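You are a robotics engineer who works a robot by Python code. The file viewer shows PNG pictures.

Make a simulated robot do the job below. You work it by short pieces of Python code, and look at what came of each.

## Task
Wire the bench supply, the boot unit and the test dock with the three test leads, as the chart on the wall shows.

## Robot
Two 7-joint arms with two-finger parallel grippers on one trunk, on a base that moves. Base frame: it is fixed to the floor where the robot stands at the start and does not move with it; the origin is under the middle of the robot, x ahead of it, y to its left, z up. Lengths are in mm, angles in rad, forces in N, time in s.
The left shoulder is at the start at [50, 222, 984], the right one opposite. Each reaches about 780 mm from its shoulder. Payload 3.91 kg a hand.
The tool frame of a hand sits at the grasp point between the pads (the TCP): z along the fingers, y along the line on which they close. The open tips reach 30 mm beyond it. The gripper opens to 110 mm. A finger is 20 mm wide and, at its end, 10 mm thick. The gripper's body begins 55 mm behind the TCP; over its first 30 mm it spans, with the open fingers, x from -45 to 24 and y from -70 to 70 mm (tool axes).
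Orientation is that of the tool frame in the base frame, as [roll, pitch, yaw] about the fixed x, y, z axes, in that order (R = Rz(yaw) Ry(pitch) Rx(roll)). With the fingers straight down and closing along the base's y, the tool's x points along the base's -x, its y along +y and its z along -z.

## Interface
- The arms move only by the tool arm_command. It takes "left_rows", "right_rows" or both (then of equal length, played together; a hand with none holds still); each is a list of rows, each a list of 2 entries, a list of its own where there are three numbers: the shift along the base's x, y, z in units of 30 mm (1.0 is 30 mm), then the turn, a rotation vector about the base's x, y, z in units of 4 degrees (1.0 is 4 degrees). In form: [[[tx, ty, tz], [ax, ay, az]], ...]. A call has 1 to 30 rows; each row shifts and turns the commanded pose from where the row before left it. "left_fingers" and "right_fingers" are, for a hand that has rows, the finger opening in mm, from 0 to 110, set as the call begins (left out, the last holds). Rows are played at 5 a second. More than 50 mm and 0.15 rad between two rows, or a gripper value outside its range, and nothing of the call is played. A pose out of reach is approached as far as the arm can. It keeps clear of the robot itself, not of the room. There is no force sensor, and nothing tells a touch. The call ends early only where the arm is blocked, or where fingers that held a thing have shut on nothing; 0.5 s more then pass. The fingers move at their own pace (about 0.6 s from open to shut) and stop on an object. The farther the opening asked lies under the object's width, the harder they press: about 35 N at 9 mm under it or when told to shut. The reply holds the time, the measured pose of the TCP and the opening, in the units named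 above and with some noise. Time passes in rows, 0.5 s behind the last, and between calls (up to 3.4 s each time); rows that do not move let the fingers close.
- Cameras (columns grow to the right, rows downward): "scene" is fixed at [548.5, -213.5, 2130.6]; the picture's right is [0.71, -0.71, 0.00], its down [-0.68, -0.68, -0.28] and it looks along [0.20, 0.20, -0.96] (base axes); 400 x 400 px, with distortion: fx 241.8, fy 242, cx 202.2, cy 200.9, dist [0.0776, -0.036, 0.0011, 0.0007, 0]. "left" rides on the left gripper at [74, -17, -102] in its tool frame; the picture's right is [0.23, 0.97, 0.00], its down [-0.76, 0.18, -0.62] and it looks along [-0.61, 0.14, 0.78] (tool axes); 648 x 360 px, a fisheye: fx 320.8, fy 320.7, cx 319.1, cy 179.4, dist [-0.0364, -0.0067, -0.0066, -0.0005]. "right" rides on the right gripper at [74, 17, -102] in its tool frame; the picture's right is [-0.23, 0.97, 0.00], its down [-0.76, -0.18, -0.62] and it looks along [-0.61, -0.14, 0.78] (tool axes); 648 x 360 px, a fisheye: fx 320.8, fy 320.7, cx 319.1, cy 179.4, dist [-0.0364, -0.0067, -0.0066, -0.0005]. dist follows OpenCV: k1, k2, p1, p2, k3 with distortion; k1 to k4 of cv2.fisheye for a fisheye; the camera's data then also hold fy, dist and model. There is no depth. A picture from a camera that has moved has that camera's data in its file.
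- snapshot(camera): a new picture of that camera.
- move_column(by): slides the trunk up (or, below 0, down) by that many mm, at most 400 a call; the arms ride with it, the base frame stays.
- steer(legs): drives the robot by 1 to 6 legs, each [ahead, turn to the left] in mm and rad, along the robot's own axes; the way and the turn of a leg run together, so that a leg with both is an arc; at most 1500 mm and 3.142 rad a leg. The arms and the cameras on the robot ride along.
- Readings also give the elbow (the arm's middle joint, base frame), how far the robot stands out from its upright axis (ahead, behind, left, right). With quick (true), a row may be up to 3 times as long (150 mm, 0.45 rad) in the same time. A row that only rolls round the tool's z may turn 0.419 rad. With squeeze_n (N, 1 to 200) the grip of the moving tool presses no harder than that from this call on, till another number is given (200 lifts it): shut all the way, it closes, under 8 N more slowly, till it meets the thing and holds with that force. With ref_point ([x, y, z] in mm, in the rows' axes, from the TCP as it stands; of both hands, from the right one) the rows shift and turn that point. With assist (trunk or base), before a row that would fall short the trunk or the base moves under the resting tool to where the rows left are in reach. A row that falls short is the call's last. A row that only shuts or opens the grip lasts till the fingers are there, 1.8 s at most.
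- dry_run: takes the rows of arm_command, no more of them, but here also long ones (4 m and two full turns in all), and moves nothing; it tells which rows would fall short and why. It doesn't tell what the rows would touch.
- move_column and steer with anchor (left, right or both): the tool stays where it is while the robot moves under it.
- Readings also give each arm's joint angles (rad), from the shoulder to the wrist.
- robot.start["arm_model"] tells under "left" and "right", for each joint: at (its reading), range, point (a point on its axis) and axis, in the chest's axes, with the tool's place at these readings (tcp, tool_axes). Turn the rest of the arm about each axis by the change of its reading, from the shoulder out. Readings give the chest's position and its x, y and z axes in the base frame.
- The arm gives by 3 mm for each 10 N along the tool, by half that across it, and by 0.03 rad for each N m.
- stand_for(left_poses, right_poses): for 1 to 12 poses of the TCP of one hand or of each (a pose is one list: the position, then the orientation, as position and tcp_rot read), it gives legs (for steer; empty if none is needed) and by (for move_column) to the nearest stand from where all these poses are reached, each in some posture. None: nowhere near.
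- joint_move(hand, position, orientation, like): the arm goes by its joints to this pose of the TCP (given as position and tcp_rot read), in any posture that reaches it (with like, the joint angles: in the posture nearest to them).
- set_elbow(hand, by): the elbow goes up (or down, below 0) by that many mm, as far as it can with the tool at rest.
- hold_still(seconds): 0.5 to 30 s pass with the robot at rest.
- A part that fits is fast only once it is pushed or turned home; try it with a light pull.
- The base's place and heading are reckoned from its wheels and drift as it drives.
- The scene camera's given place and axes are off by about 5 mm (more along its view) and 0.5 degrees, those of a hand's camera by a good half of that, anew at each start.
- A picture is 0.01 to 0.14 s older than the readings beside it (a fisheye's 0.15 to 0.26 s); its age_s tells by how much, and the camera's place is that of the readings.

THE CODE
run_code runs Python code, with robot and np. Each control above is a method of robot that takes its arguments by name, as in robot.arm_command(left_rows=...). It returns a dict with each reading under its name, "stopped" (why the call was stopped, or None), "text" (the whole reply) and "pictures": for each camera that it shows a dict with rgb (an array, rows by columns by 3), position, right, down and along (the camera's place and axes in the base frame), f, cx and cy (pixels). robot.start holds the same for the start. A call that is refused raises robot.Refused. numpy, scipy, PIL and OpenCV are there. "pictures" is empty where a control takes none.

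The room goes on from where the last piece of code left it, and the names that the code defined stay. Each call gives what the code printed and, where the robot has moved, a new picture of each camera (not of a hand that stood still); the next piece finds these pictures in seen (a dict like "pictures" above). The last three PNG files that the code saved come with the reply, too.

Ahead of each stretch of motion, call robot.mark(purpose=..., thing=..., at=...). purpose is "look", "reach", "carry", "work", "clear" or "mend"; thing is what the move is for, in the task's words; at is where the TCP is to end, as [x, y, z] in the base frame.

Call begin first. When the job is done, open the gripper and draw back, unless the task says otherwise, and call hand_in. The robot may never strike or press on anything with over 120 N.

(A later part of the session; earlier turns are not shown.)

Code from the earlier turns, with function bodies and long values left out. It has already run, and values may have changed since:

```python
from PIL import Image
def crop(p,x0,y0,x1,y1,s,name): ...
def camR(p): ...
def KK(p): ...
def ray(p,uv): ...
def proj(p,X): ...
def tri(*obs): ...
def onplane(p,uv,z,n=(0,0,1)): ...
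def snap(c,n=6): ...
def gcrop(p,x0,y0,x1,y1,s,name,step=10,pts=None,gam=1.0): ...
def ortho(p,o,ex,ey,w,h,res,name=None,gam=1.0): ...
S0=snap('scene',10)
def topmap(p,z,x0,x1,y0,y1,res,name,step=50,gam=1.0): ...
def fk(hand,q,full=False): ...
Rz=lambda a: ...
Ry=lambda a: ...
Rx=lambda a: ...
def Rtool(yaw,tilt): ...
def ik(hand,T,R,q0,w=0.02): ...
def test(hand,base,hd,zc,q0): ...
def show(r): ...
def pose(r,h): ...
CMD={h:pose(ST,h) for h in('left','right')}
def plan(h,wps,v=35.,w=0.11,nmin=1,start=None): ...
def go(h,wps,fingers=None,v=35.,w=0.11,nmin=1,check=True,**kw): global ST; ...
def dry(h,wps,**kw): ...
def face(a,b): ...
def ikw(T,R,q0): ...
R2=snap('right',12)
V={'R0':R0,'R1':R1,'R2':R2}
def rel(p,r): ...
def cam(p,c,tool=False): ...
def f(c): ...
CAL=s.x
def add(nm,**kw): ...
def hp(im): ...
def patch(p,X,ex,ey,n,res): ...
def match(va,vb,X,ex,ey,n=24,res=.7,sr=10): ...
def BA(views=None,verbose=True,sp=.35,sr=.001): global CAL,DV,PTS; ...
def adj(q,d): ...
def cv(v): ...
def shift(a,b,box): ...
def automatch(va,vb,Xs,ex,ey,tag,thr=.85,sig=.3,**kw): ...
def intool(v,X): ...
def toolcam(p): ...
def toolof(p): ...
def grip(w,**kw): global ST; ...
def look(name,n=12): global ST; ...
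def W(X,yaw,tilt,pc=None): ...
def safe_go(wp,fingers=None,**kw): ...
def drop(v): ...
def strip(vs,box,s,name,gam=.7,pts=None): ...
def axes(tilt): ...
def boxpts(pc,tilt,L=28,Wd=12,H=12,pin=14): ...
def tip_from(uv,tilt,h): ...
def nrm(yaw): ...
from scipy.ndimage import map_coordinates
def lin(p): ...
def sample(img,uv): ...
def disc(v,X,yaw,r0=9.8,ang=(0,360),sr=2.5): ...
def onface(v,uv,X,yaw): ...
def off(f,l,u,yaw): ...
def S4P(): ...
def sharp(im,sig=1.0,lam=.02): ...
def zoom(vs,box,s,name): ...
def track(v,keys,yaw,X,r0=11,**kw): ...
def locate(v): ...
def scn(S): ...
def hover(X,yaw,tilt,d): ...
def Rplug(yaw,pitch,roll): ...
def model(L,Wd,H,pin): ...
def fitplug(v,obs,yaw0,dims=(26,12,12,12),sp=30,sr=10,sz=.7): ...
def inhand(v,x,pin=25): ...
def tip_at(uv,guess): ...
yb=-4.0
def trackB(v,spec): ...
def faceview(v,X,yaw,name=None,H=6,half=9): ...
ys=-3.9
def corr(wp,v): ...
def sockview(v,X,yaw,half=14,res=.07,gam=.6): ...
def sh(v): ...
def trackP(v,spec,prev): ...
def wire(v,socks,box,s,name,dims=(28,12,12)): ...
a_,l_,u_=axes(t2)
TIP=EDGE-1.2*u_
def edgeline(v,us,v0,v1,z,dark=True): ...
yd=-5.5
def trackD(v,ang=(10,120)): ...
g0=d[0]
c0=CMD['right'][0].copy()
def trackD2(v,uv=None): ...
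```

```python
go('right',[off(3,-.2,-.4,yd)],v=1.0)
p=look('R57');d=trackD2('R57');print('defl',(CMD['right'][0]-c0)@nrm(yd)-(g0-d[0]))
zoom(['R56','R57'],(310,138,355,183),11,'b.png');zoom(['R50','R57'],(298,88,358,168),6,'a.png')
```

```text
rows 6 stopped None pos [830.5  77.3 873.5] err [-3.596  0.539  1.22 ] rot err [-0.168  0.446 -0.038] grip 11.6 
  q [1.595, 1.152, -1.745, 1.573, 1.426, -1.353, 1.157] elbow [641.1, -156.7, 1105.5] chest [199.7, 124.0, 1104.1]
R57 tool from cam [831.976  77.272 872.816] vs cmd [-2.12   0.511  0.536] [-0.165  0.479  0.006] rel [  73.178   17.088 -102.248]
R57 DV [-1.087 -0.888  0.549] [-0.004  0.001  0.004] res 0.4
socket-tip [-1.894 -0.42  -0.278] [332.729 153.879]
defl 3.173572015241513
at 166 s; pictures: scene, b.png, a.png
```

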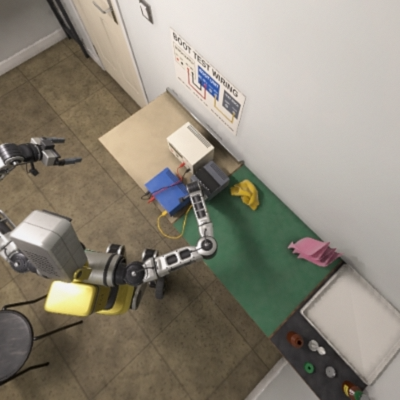

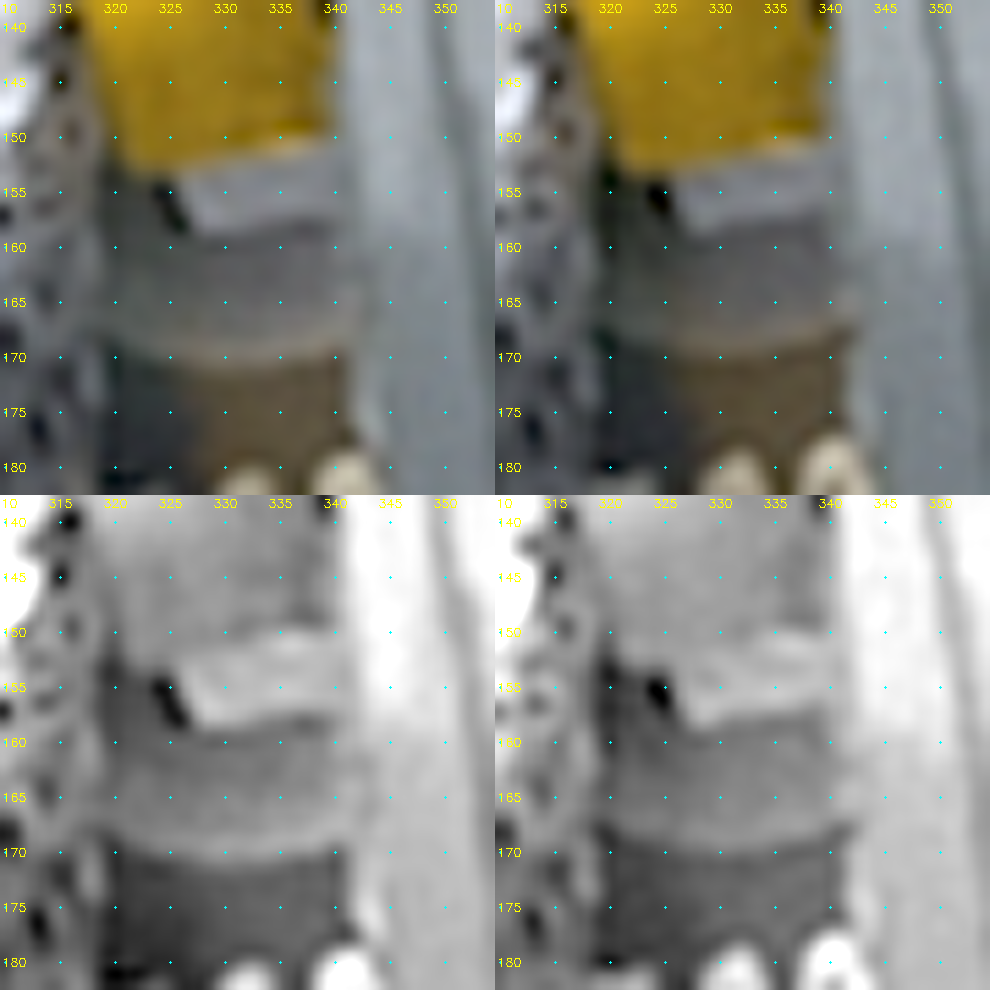

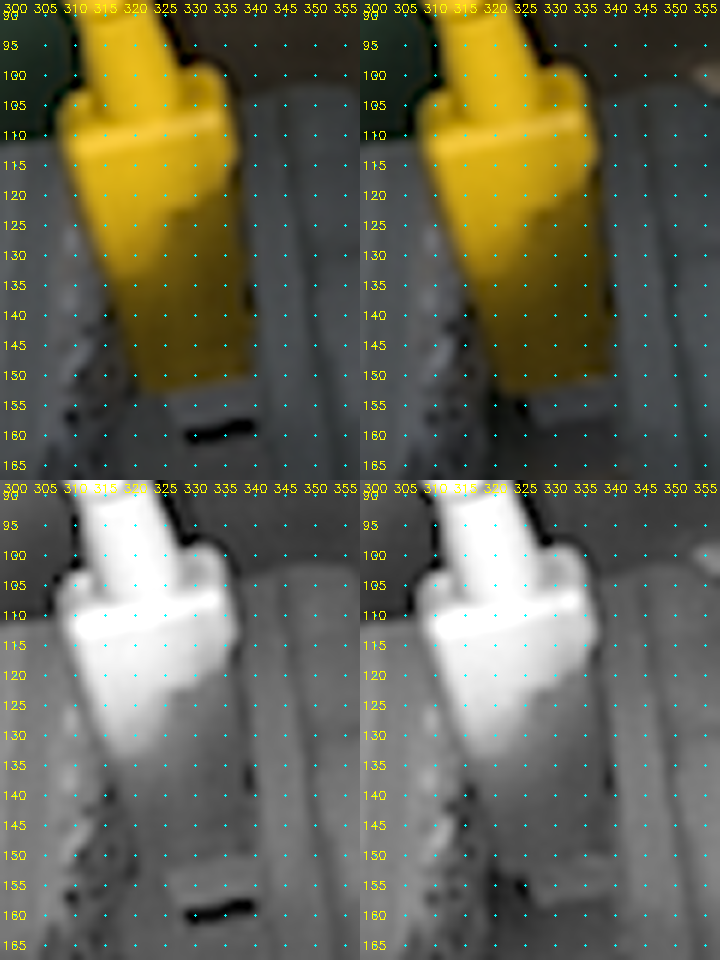

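```python
TIP=TIP-1.45*a_+1.65*u_+.2*l_;print(TIP,proj(cam(R2,CAL,True),TIP));g0+=1.45
robot.mark(purpose='mend',thing='yellow test lead into test dock POWER',at=off(-2,-.4,-1,yd)[0].round().tolist())
go('right',[off(-4.5,0,0,yd),off(-4.8,-.4,-1.1,yd),off(-1.6,-.4,-1.05,yd)],v=1.3)
p=look('R58');d=trackD2('R58');print('defl',(CMD['right'][0]-c0)@nrm(yd)-(g0-d[0]))
zoom(['R57','R58'],(310,138,355,183),11,'b.png')
```

```text
[-21.104  -0.597  33.2  ] [334.309 156.818]
rows 9 stopped None pos [831.   76.  872.6] err [-1.465 -0.516  1.37 ] rot err [-0.013  0.262 -0.123] grip 11.6 
  q [1.59, 1.157, -1.744, 1.58, 1.419, -1.346, 1.162] elbow [639.3, -158.6, 1104.3] chest [200.0, 124.0, 1104.1]
R58 tool from cam [831.306  76.404 872.149] vs cmd [-1.159 -0.111  0.919] [-0.051  0.225 -0.023] rel [  74.571   17.27  -103.417]
R58 DV [-0.812 -0.934 -0.42 ] [-0.004  0.002  0.002] res 0.3
socket-tip [-0.258  0.265 -0.395] [334.661 155.853]
defl 1.760104797867399
at 168 s; pictures: scene, b.png
```

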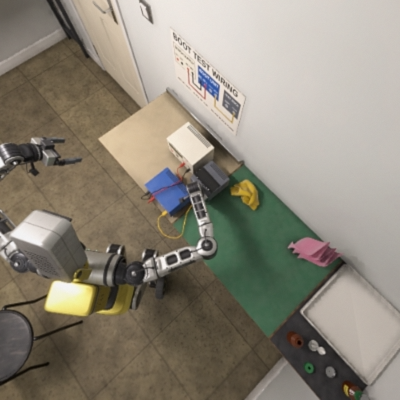

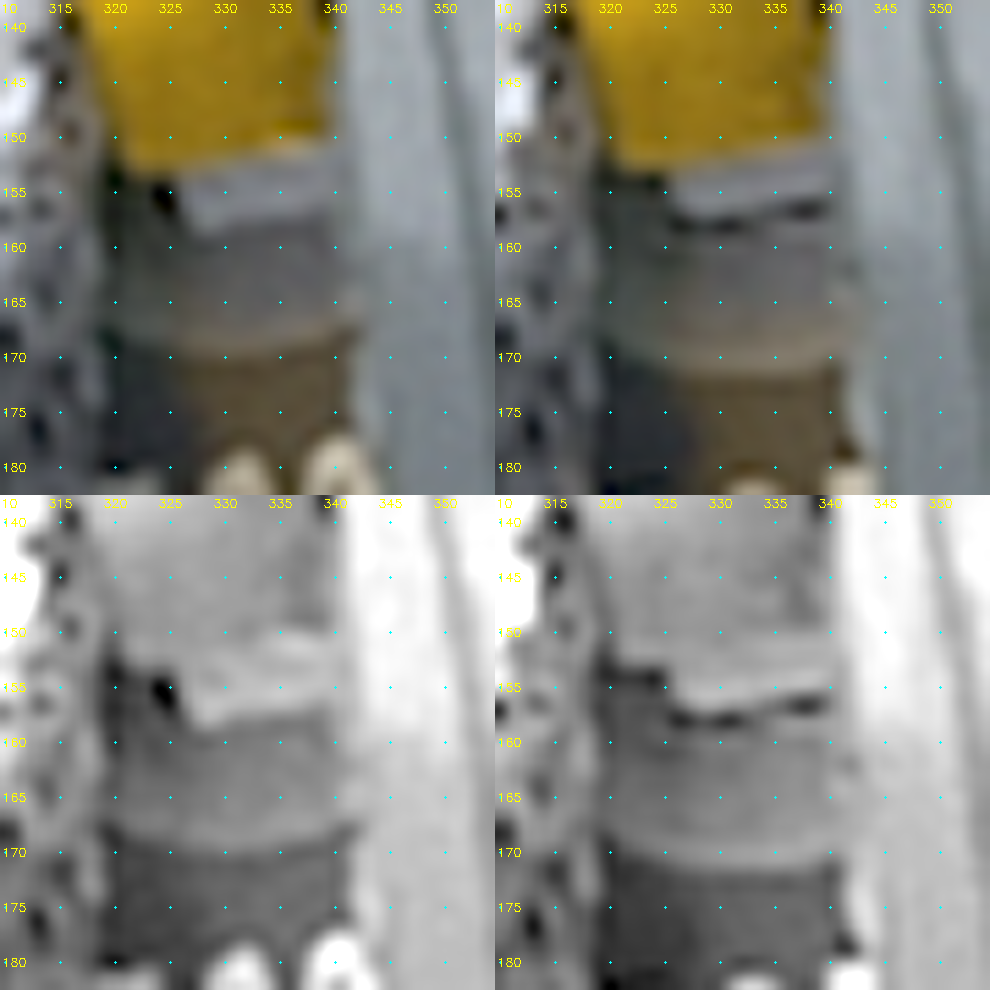

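```python
robot.mark(purpose='work',thing='yellow test lead into test dock POWER',at=off(6,0,0,yd)[0].round().tolist())
go('right',[off(6,0,0,yd)],v=1.5)
p=look('R59');d=trackD2('R59');print('defl',(CMD['right'][0]-c0)@nrm(yd)-(g0-d[0]))
zoom(['R58','R59'],(298,88,358,178),6,'a.png')
Image.fromarray(np.hstack([faceview(v,PTS['dpow'],yd,H=3.6,half=11) for v in('R58','R59')])).save('b.png')
```

```text
rows 6 stopped None pos [833.4  75.6 872.6] err [-5.038 -0.341  1.37 ] rot err [-0.133  0.903  0.077] grip 11.6 
  q [1.588, 1.147, -1.74, 1.553, 1.435, -1.351, 1.14] elbow [641.3, -155.7, 1105.3] chest [199.6, 124.0, 1104.1]
R59 tool from cam [835.207  75.745 872.089] vs cmd [-3.23  -0.196  0.859] [-0.131  0.913  0.082] rel [  73.963   16.542 -103.171]
R59 DV [-1.696 -0.424 -0.231] [-0.005  0.003  0.006] res 0.6
socket-tip [-2.927  0.196 -0.257] [333.564 152.467]
defl 5.090603014138123
at 170 s; pictures: scene, a.png, b.png
```

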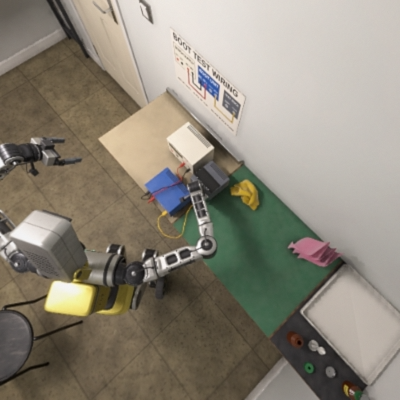

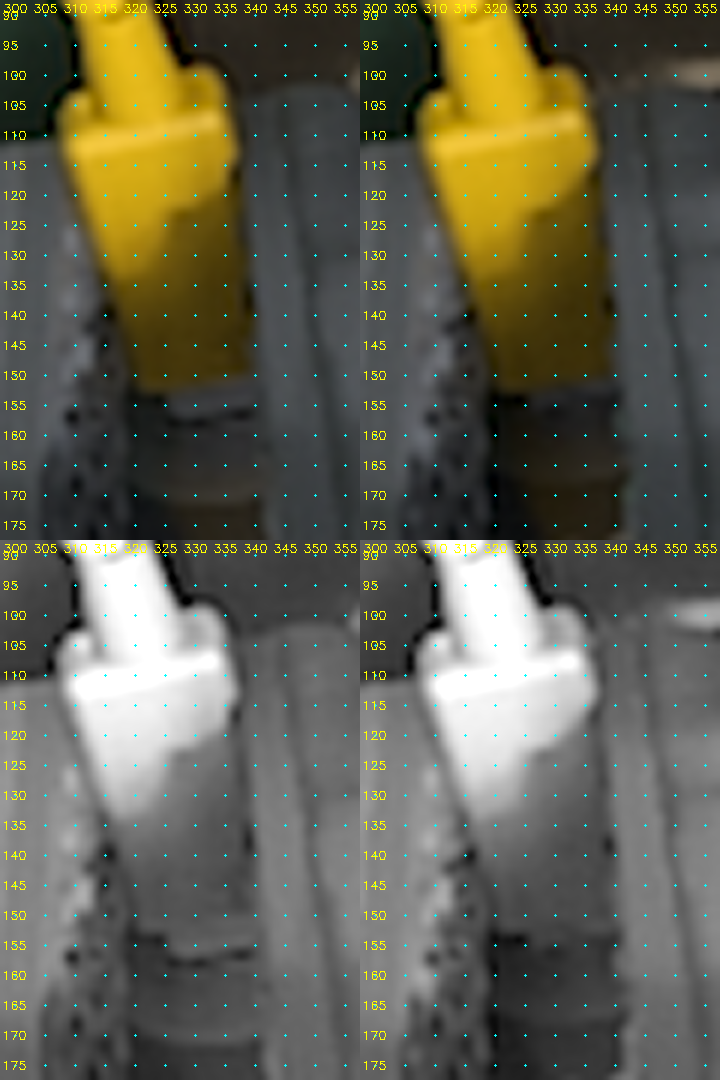

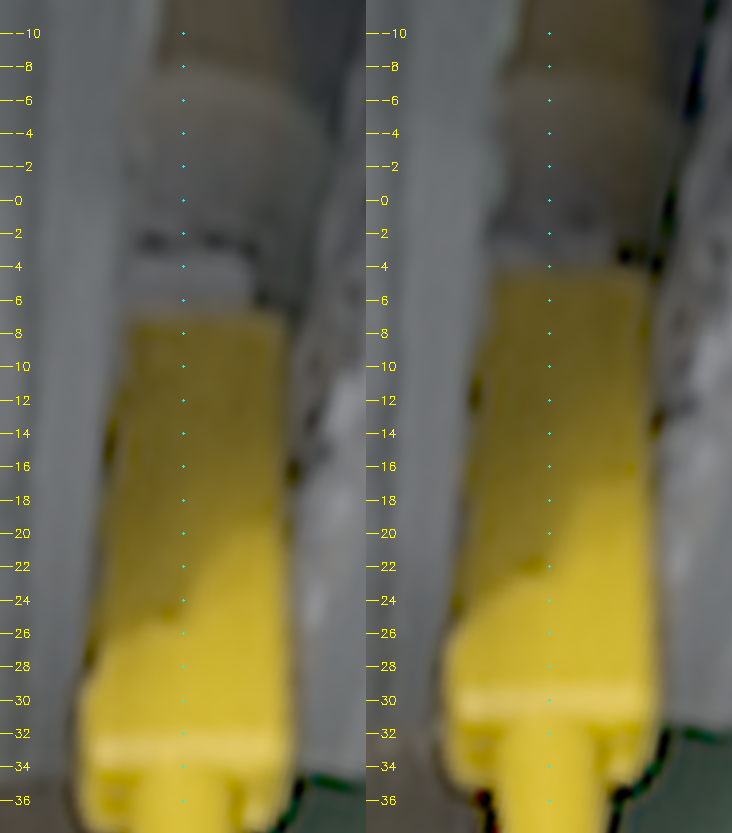

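```python
go('right',[off(5.8,0,0,yd)],v=1.5)
p=look('R60');d=trackD2('R60');defl=(CMD['right'][0]-c0)@nrm(yd)-(g0-d[0]);print('defl',defl)
zoom(['R59','R60'],(298,88,358,178),6,'a.png')
Image.fromarray(np.hstack([faceview(v,PTS['dpow'],yd,H=3.6,half=11) for v in('R59','R60')]+[faceview('R44',PTS['bBOOT'],yb,H=4.5,half=11)])).save('b.png')
```

```text
rows 6 stopped None pos [836.8  75.5 872.3] err [-7.411  0.115  1.07 ] rot err [-0.116  1.132  0.078] grip 11.6 
  q [1.627, 1.136, -1.791, 1.527, 1.459, -1.335, 1.124] elbow [642.0, -152.4, 1107.8] chest [200.3, 124.4, 1103.2]
R60 tool from cam [839.796  75.734 871.958] vs cmd [-4.415  0.349  0.728] [-0.162  1.122  0.076] rel [  73.229   18.129 -103.207]
R60 DV [-1.996 -0.656 -0.217] [0.    0.003 0.001] res 0.7
socket-tip [-7.116  0.133 -0.137] [331.866 146.849]
defl 6.702219816591931
at 172 s; pictures: scene, right, a.png, b.png
```

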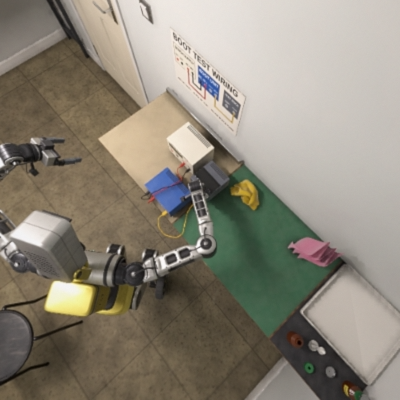

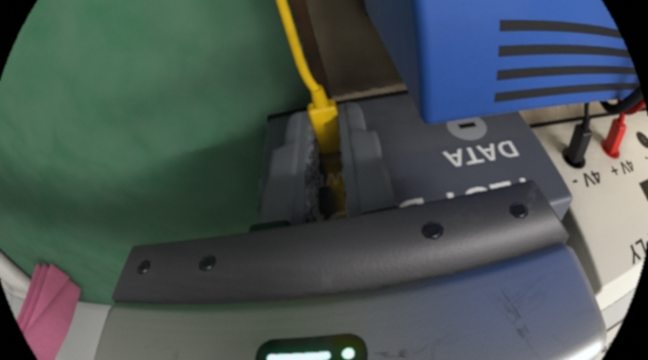

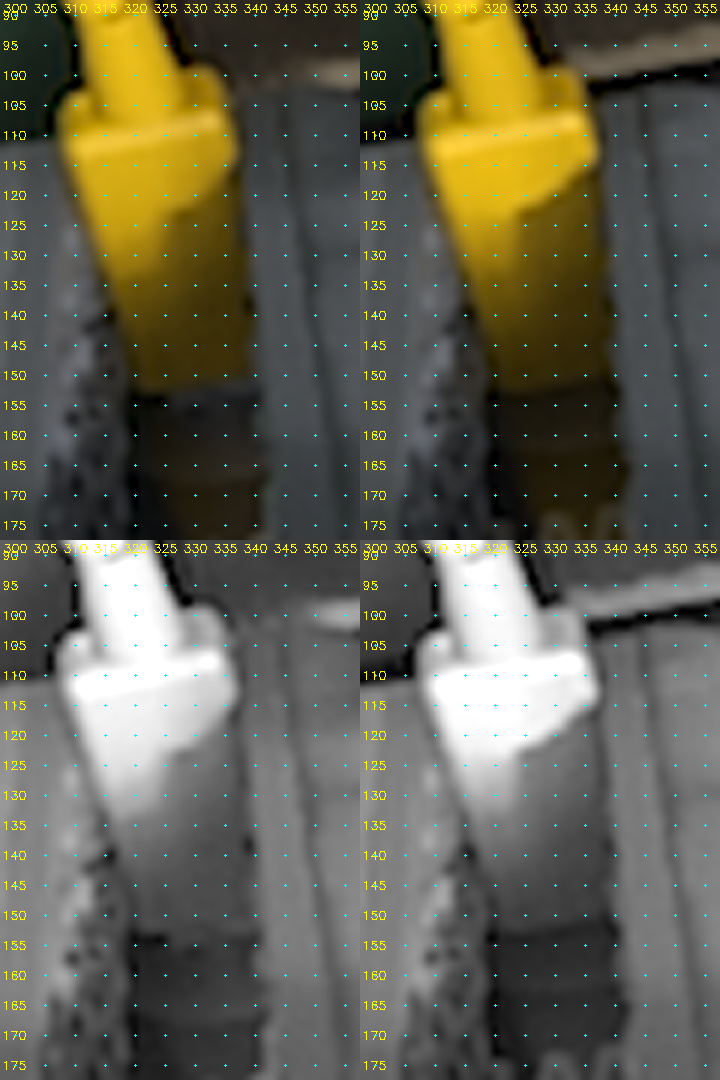

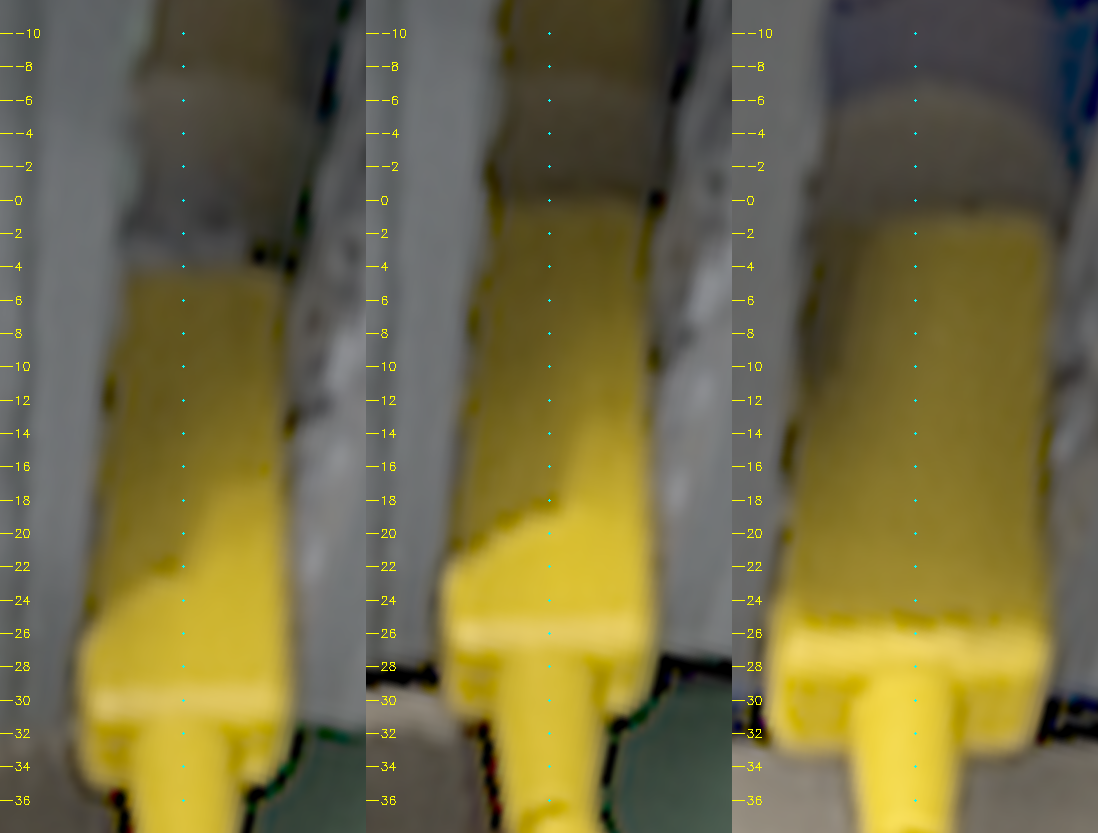

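```python
go('right',[off(-defl-1.6,0,.4,yd)],v=3)
p=look('R61',40);d=trackD2('R61')
Image.fromarray(np.hstack([faceview(v,PTS['dpow'],yd,H=3.6,half=11) for v in('R60','R61')])).save('b.png')
wire('R61',[(PTS['s4p'],ys),(PTS['s4m'],ys)],(550,95,645,180),12,'a.png',dims=(27.5,11,11))
```

```text
rows 3 stopped None pos [836.3  75.5 871.9] err [ 0.353 -0.681  0.27 ] rot err [-0.105 -0.191 -0.191] grip 11.6 
  q [1.627, 1.148, -1.791, 1.56, 1.429, -1.33, 1.154] elbow [639.3, -155.2, 1106.7] chest [202.3, 123.2, 1104.0]
R61 tool from cam [836.064  75.91  871.855] vs cmd [ 0.117 -0.27   0.225] [-0.115 -0.2   -0.169] rel [  73.463   17.208 -103.469]
R61 DV [ 0.446 -0.929 -0.232] [ 0.001 -0.001 -0.005] res 0.3
socket-tip [-6.515  0.346 -0.466] [332.467 147.175]
at 174 s; pictures: scene, b.png, a.png
```

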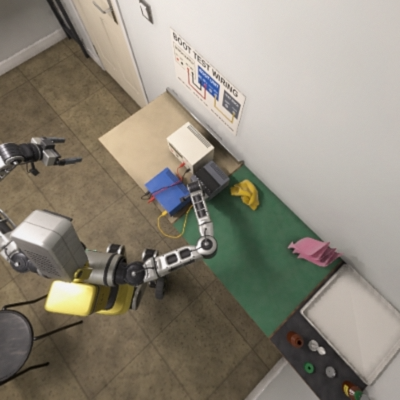

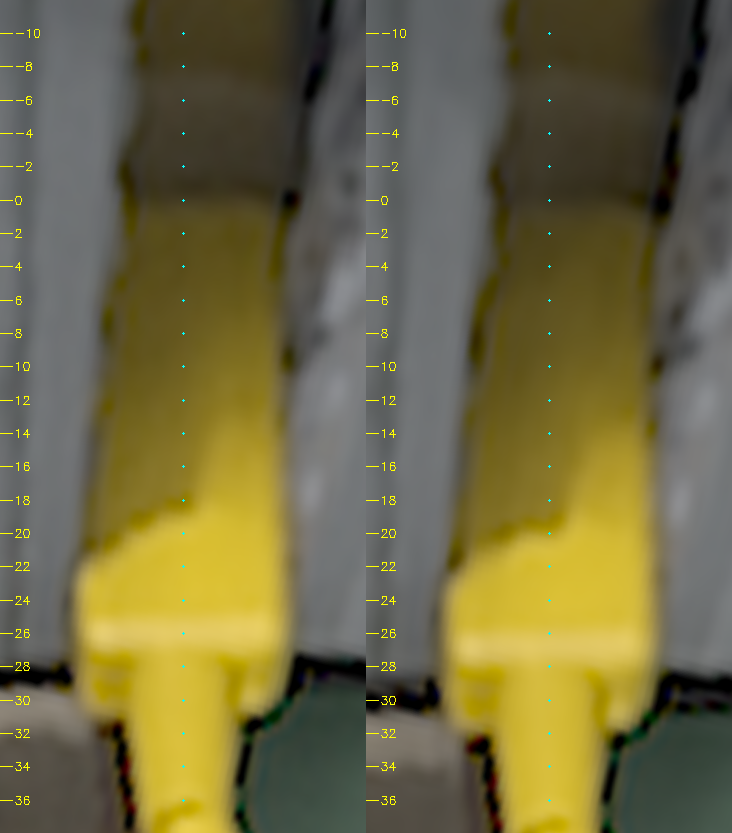

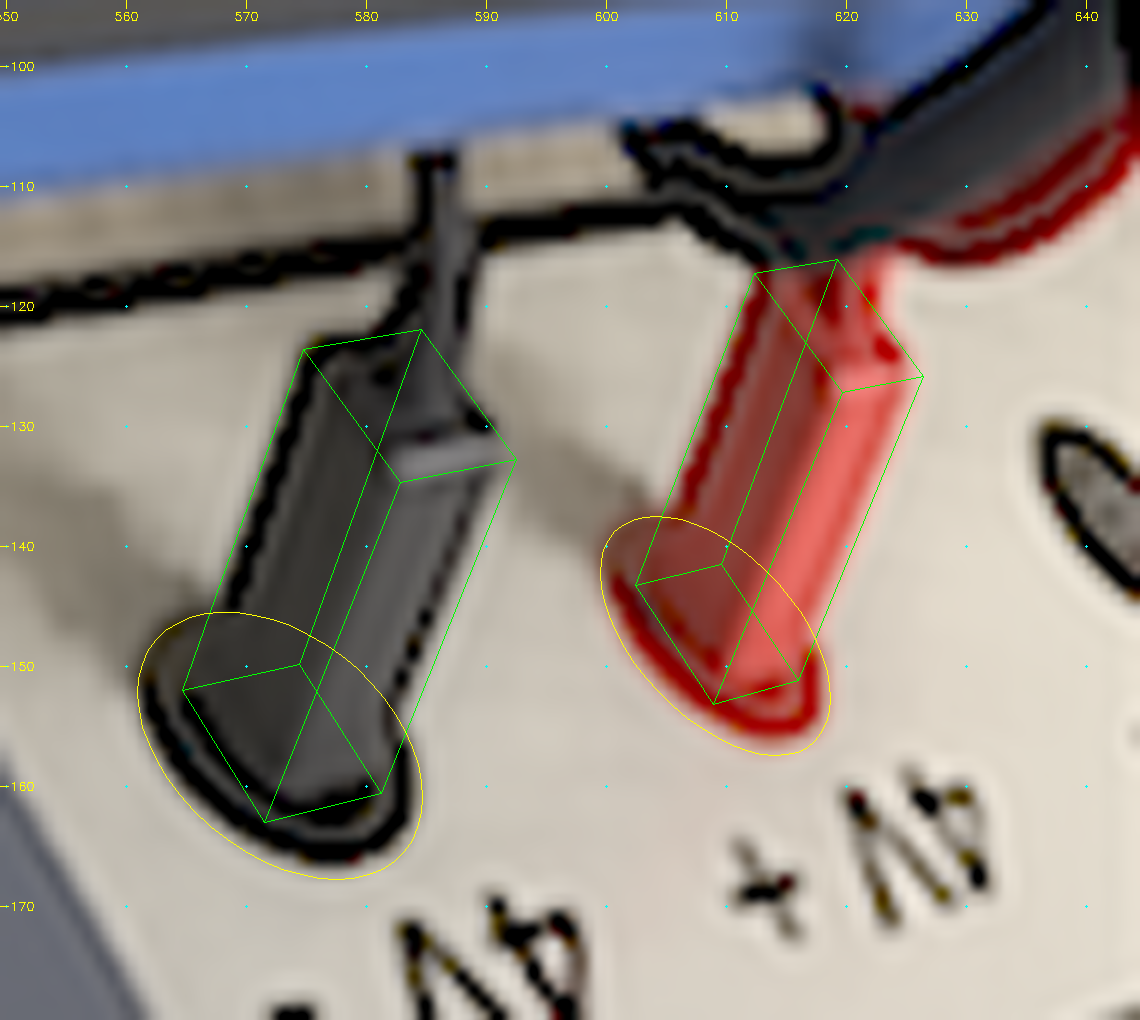

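```python
def sil(v,X,yaw,P0,axis,out,span,rng=1.6):
    # silhouette edge near plug-frame point P0 (running along axis); returns outward normal and support distance from socket centre
    q=cv(v);R=Rz(yaw);Y=(q['rgb']@[.299,.587,.114]/255.)**2.2;P0=np.array(P0,float);axis=np.array(axis,float)
    view=R.T@(X+R@P0-q['position']);n=np.cross(view,axis);n/=np.linalg.norm(n);n*=np.sign(n@out)
    ts=np.arange(-rng,rng,.02);pr=0
    for s_ in np.linspace(-span,span,9):
        uv=proj(q,X+(P0+axis*s_+ts[:,None]*n)@R.T);pr=pr+map_coordinates(Y,[uv[:,1],uv[:,0]],order=3)
    g=abs(np.gradient(pr));w=np.clip(g-.7*g.max(),0,None);t=(w*ts).sum()/w.sum();return n,P0@n+t
E=[]
for v,k,yaw in[('R25','s4p',ys),('R26','s4p',ys),('R27','s4p',ys),('R61','s4m',ys),('R61','s4p',ys),('R45','bINp',yb),('R45','bINm',yb),('R31','bINp',yb)]:
    X=PTS[k];c=Rz(yaw).T@(cv(v)['position']-X);sg=-np.sign(c[1])
    n1,s1=sil(v,X,yaw,(-20,5.2*sg,5.2),(1,0,0),(0,sg,0),3);n2,s2=sil(v,X,yaw,(-20,-5.2*sg,-5.2),(1,0,0),(0,-sg,0),3)
    n3,s3=sil(v,X,yaw,(-.6,0,5.3),(0,1,0),(0,0,1),2);n4,s4=sil(v,X,yaw,(0,0,11),(0,1,0),(0,0,1),1.2)
    s3c=s3-(s4-11*n4[2]);E.append((v,k,n1,s1+s2,n3,s3c));print(v,k,'width',n1.round(2),round(s1+s2,2),'front',n3.round(2),round(s3,2),round(s3c,2))
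for H,r_ in((5.5,.8),(5.5,1.2),(6,1.5)):
    print(H,r_,'width res',[round(w-2*((H-r_)*(abs(n[1])+abs(n[2]))+r_),2) for v,k,n,w,n3,s in E],'\n   gap',[round(((H-r_)*n3[2]+r_-s)/n3[0]-r_,2) for v,k,n,w,n3,s in E])
```

```text
R25 s4p width [-0.    0.92  0.39] 13.79 front [ 0.56 -0.    0.83] 4.13 4.15
R26 s4p width [-0.    0.93  0.38] 13.9 front [ 0.59 -0.    0.8 ] 3.97 3.92
R27 s4p width [-0.    0.92  0.4 ] 14.02 front [ 0.58 -0.    0.81] 4.0 3.98
R61 s4m width [-0.    0.58  0.81] 15.17 front [ 0.58 -0.    0.81] 3.19 3.71
R61 s4p width [-0.    0.48  0.88] 14.7 front [ 0.58 -0.    0.81] 3.52 4.15
R45 bINp width [-0.    0.75  0.66] 15.23 front [ 0.7  -0.    0.72] 2.8 3.72
R45 bINm width [-0.    0.61  0.79] 15.14 front [ 0.7  -0.    0.72] 3.09 3.04
R31 bINp width [ 0.   -0.96  0.26] 13.46 front [ 0.77 -0.    0.64] 2.95 3.76
5.5 0.8 width res [np.float64(-0.11), np.float64(0.06), np.float64(0.07), np.float64(0.45), np.float64(0.33), np.float64(0.36), np.float64(0.36), np.float64(0.32)] 
   gap [np.float64(0.19), np.float64(0.31), np.float64(0.29), np.float64(0.74), np.float64(-0.0), np.float64(-0.15), np.float64(0.84), np.float64(-0.74)]
5.5 1.2 width res [np.float64(0.13), np.float64(0.3), np.float64(0.32), np.float64(0.77), np.float64(0.62), np.float64(0.69), np.float64(0.68), np.float64(0.5)] 
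   gap [np.float64(-0.09), np.float64(0.04), np.float64(0.02), np.float64(0.47), np.float64(-0.27), np.float64(-0.38), np.float64(0.6), np.float64(-0.95)]
6 1.5 width res [np.float64(-0.99), np.float64(-0.82), np.float64(-0.8), np.float64(-0.39), np.float64(-0.52), np.float64(-0.48), np.float64(-0.48), np.float64(-0.59)] 
   gap [np.float64(0.44), np.float64(0.51), np.float64(0.51), np.float64(0.96), np.float64(0.22), np.float64(-0.05), np.float64(0.94), np.float64(-0.69)]
at 174 s; pictures: none, as the robot has not moved
```

```python
end=W((735,-40,985),10,10)
robot.mark(purpose='clear',thing='yellow test lead',at=end[0].round().tolist())
go('right',[off(1.2,0,.2,yd)],fingers=40,nmin=3)
safe_go([off(-6,0,30,yd),off(-30,-25,85,yd),end],v=25)
p=look('R62',20);S=snap('scene',20)
Image.fromarray(np.hstack([topmap(scn(s_),860,500,1200,-250,500,1,None) for s_ in(S0,S)])).save('a.png')
crop(sharp(p['rgb']),340,0,648,200,4,'b.png')
```

```text
rows 3 stopped None pos [834.4  75.3 872.2] err [-2.741 -0.766  0.37 ] rot err [-0.105 -0.191 -0.191] grip 39.8 
  q [1.628, 1.148, -1.791, 1.564, 1.429, -1.33, 1.157] elbow [639.3, -155.2, 1106.7] chest [201.0, 123.2, 1103.6]
rows 12 stopped None pos [ 727.5  -42.5 1014.8] err [-1.645 -1.468  0.69 ] rot err [ 0.132 -0.237 -0.439] grip 39.8 
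  q [1.89, 1.665, -1.515, 2.054, 1.585, -1.798, 0.84] elbow [543.4, -274.2, 1100.9] chest [201.0, 123.3, 1103.6]
R62 tool from cam [ 727.993  -41.766 1014.299] vs cmd [-1.152 -0.733  0.189] [ 0.039 -0.26  -0.439] rel [  73.087   17.684 -102.846]
at 178 s; pictures: scene, right, a.png, b.png
```

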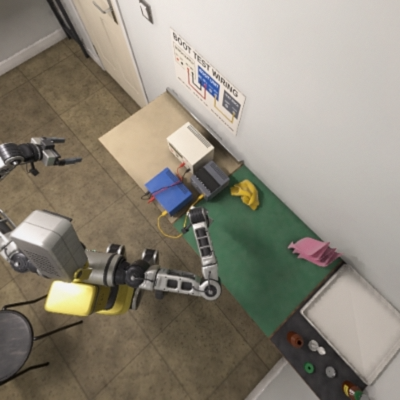

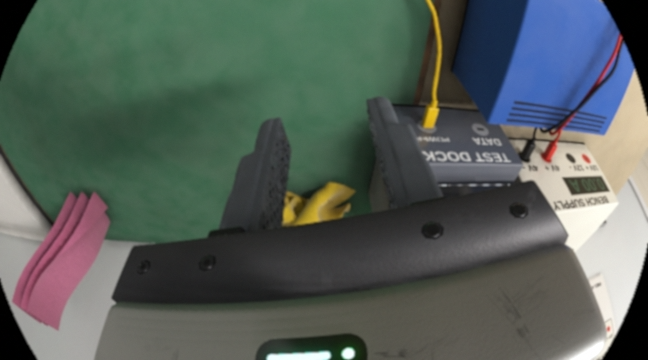

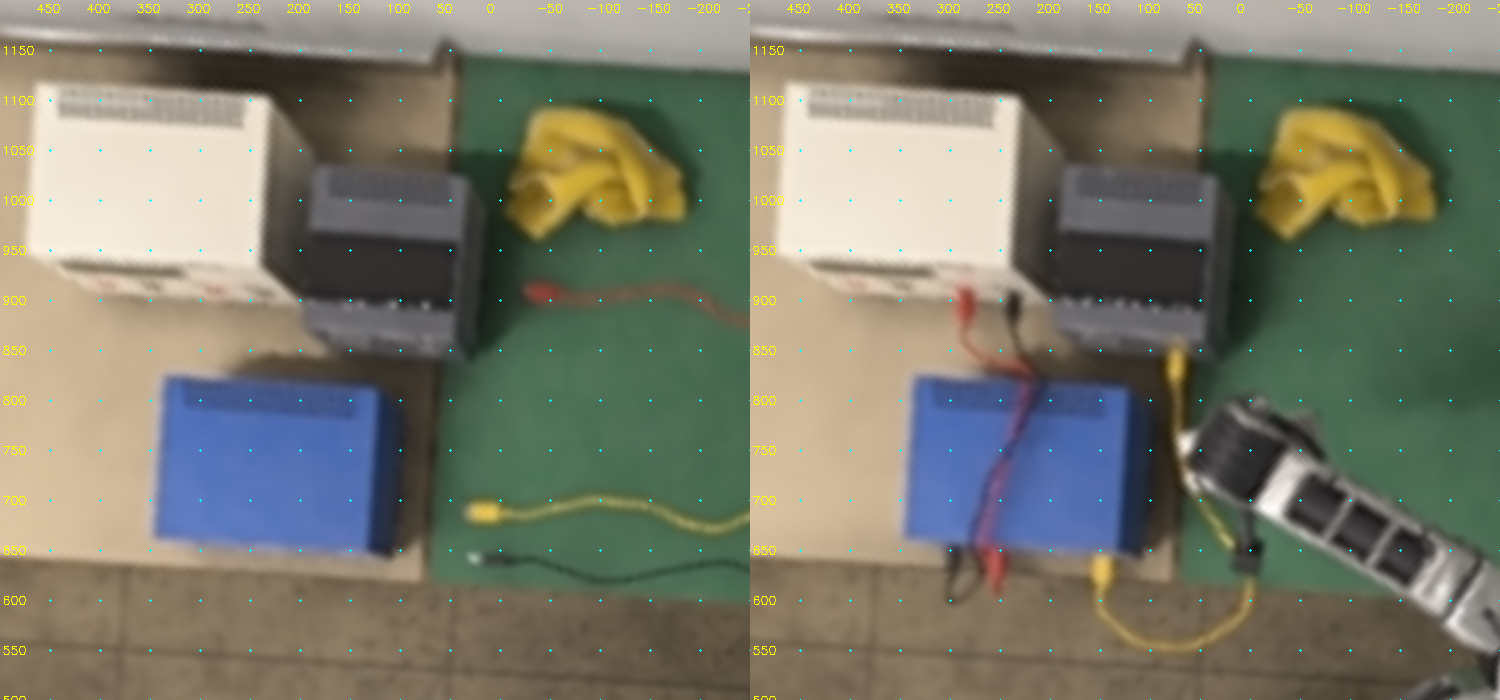

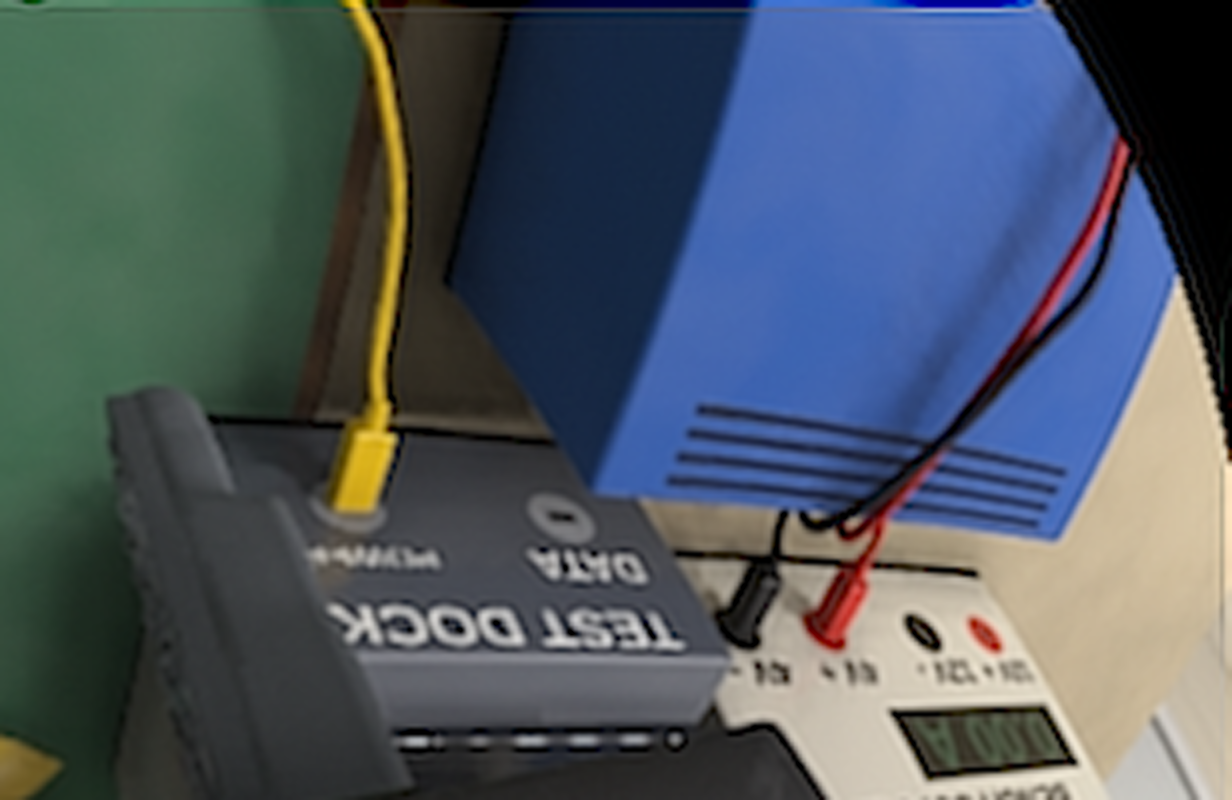

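```python
end=off(-15,-45,10,0)
robot.mark(purpose='clear',thing='test leads',at=end[0].round().tolist())
safe_go([end],fingers=110,v=15)
```

```text
rows 6 stopped None pos [ 712.   -86.2 1025.8] err [-2.145 -0.168  1.69 ] rot err [-0.018 -0.089 -0.06 ] grip 109.5 
  q [1.967, 1.796, -1.497, 2.073, 1.597, -1.883, 0.717] elbow [510.1, -290.0, 1085.5] chest [201.0, 124.2, 1102.7]
at 179 s; pictures: scene, right
```

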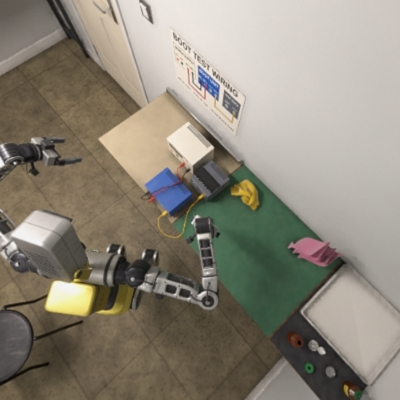

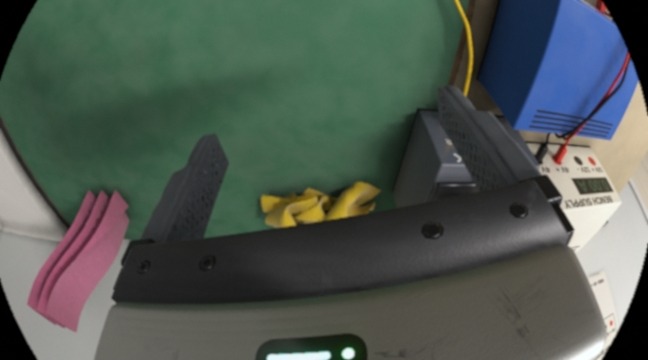

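Request:
hand_in()

```text
Handed in.
```

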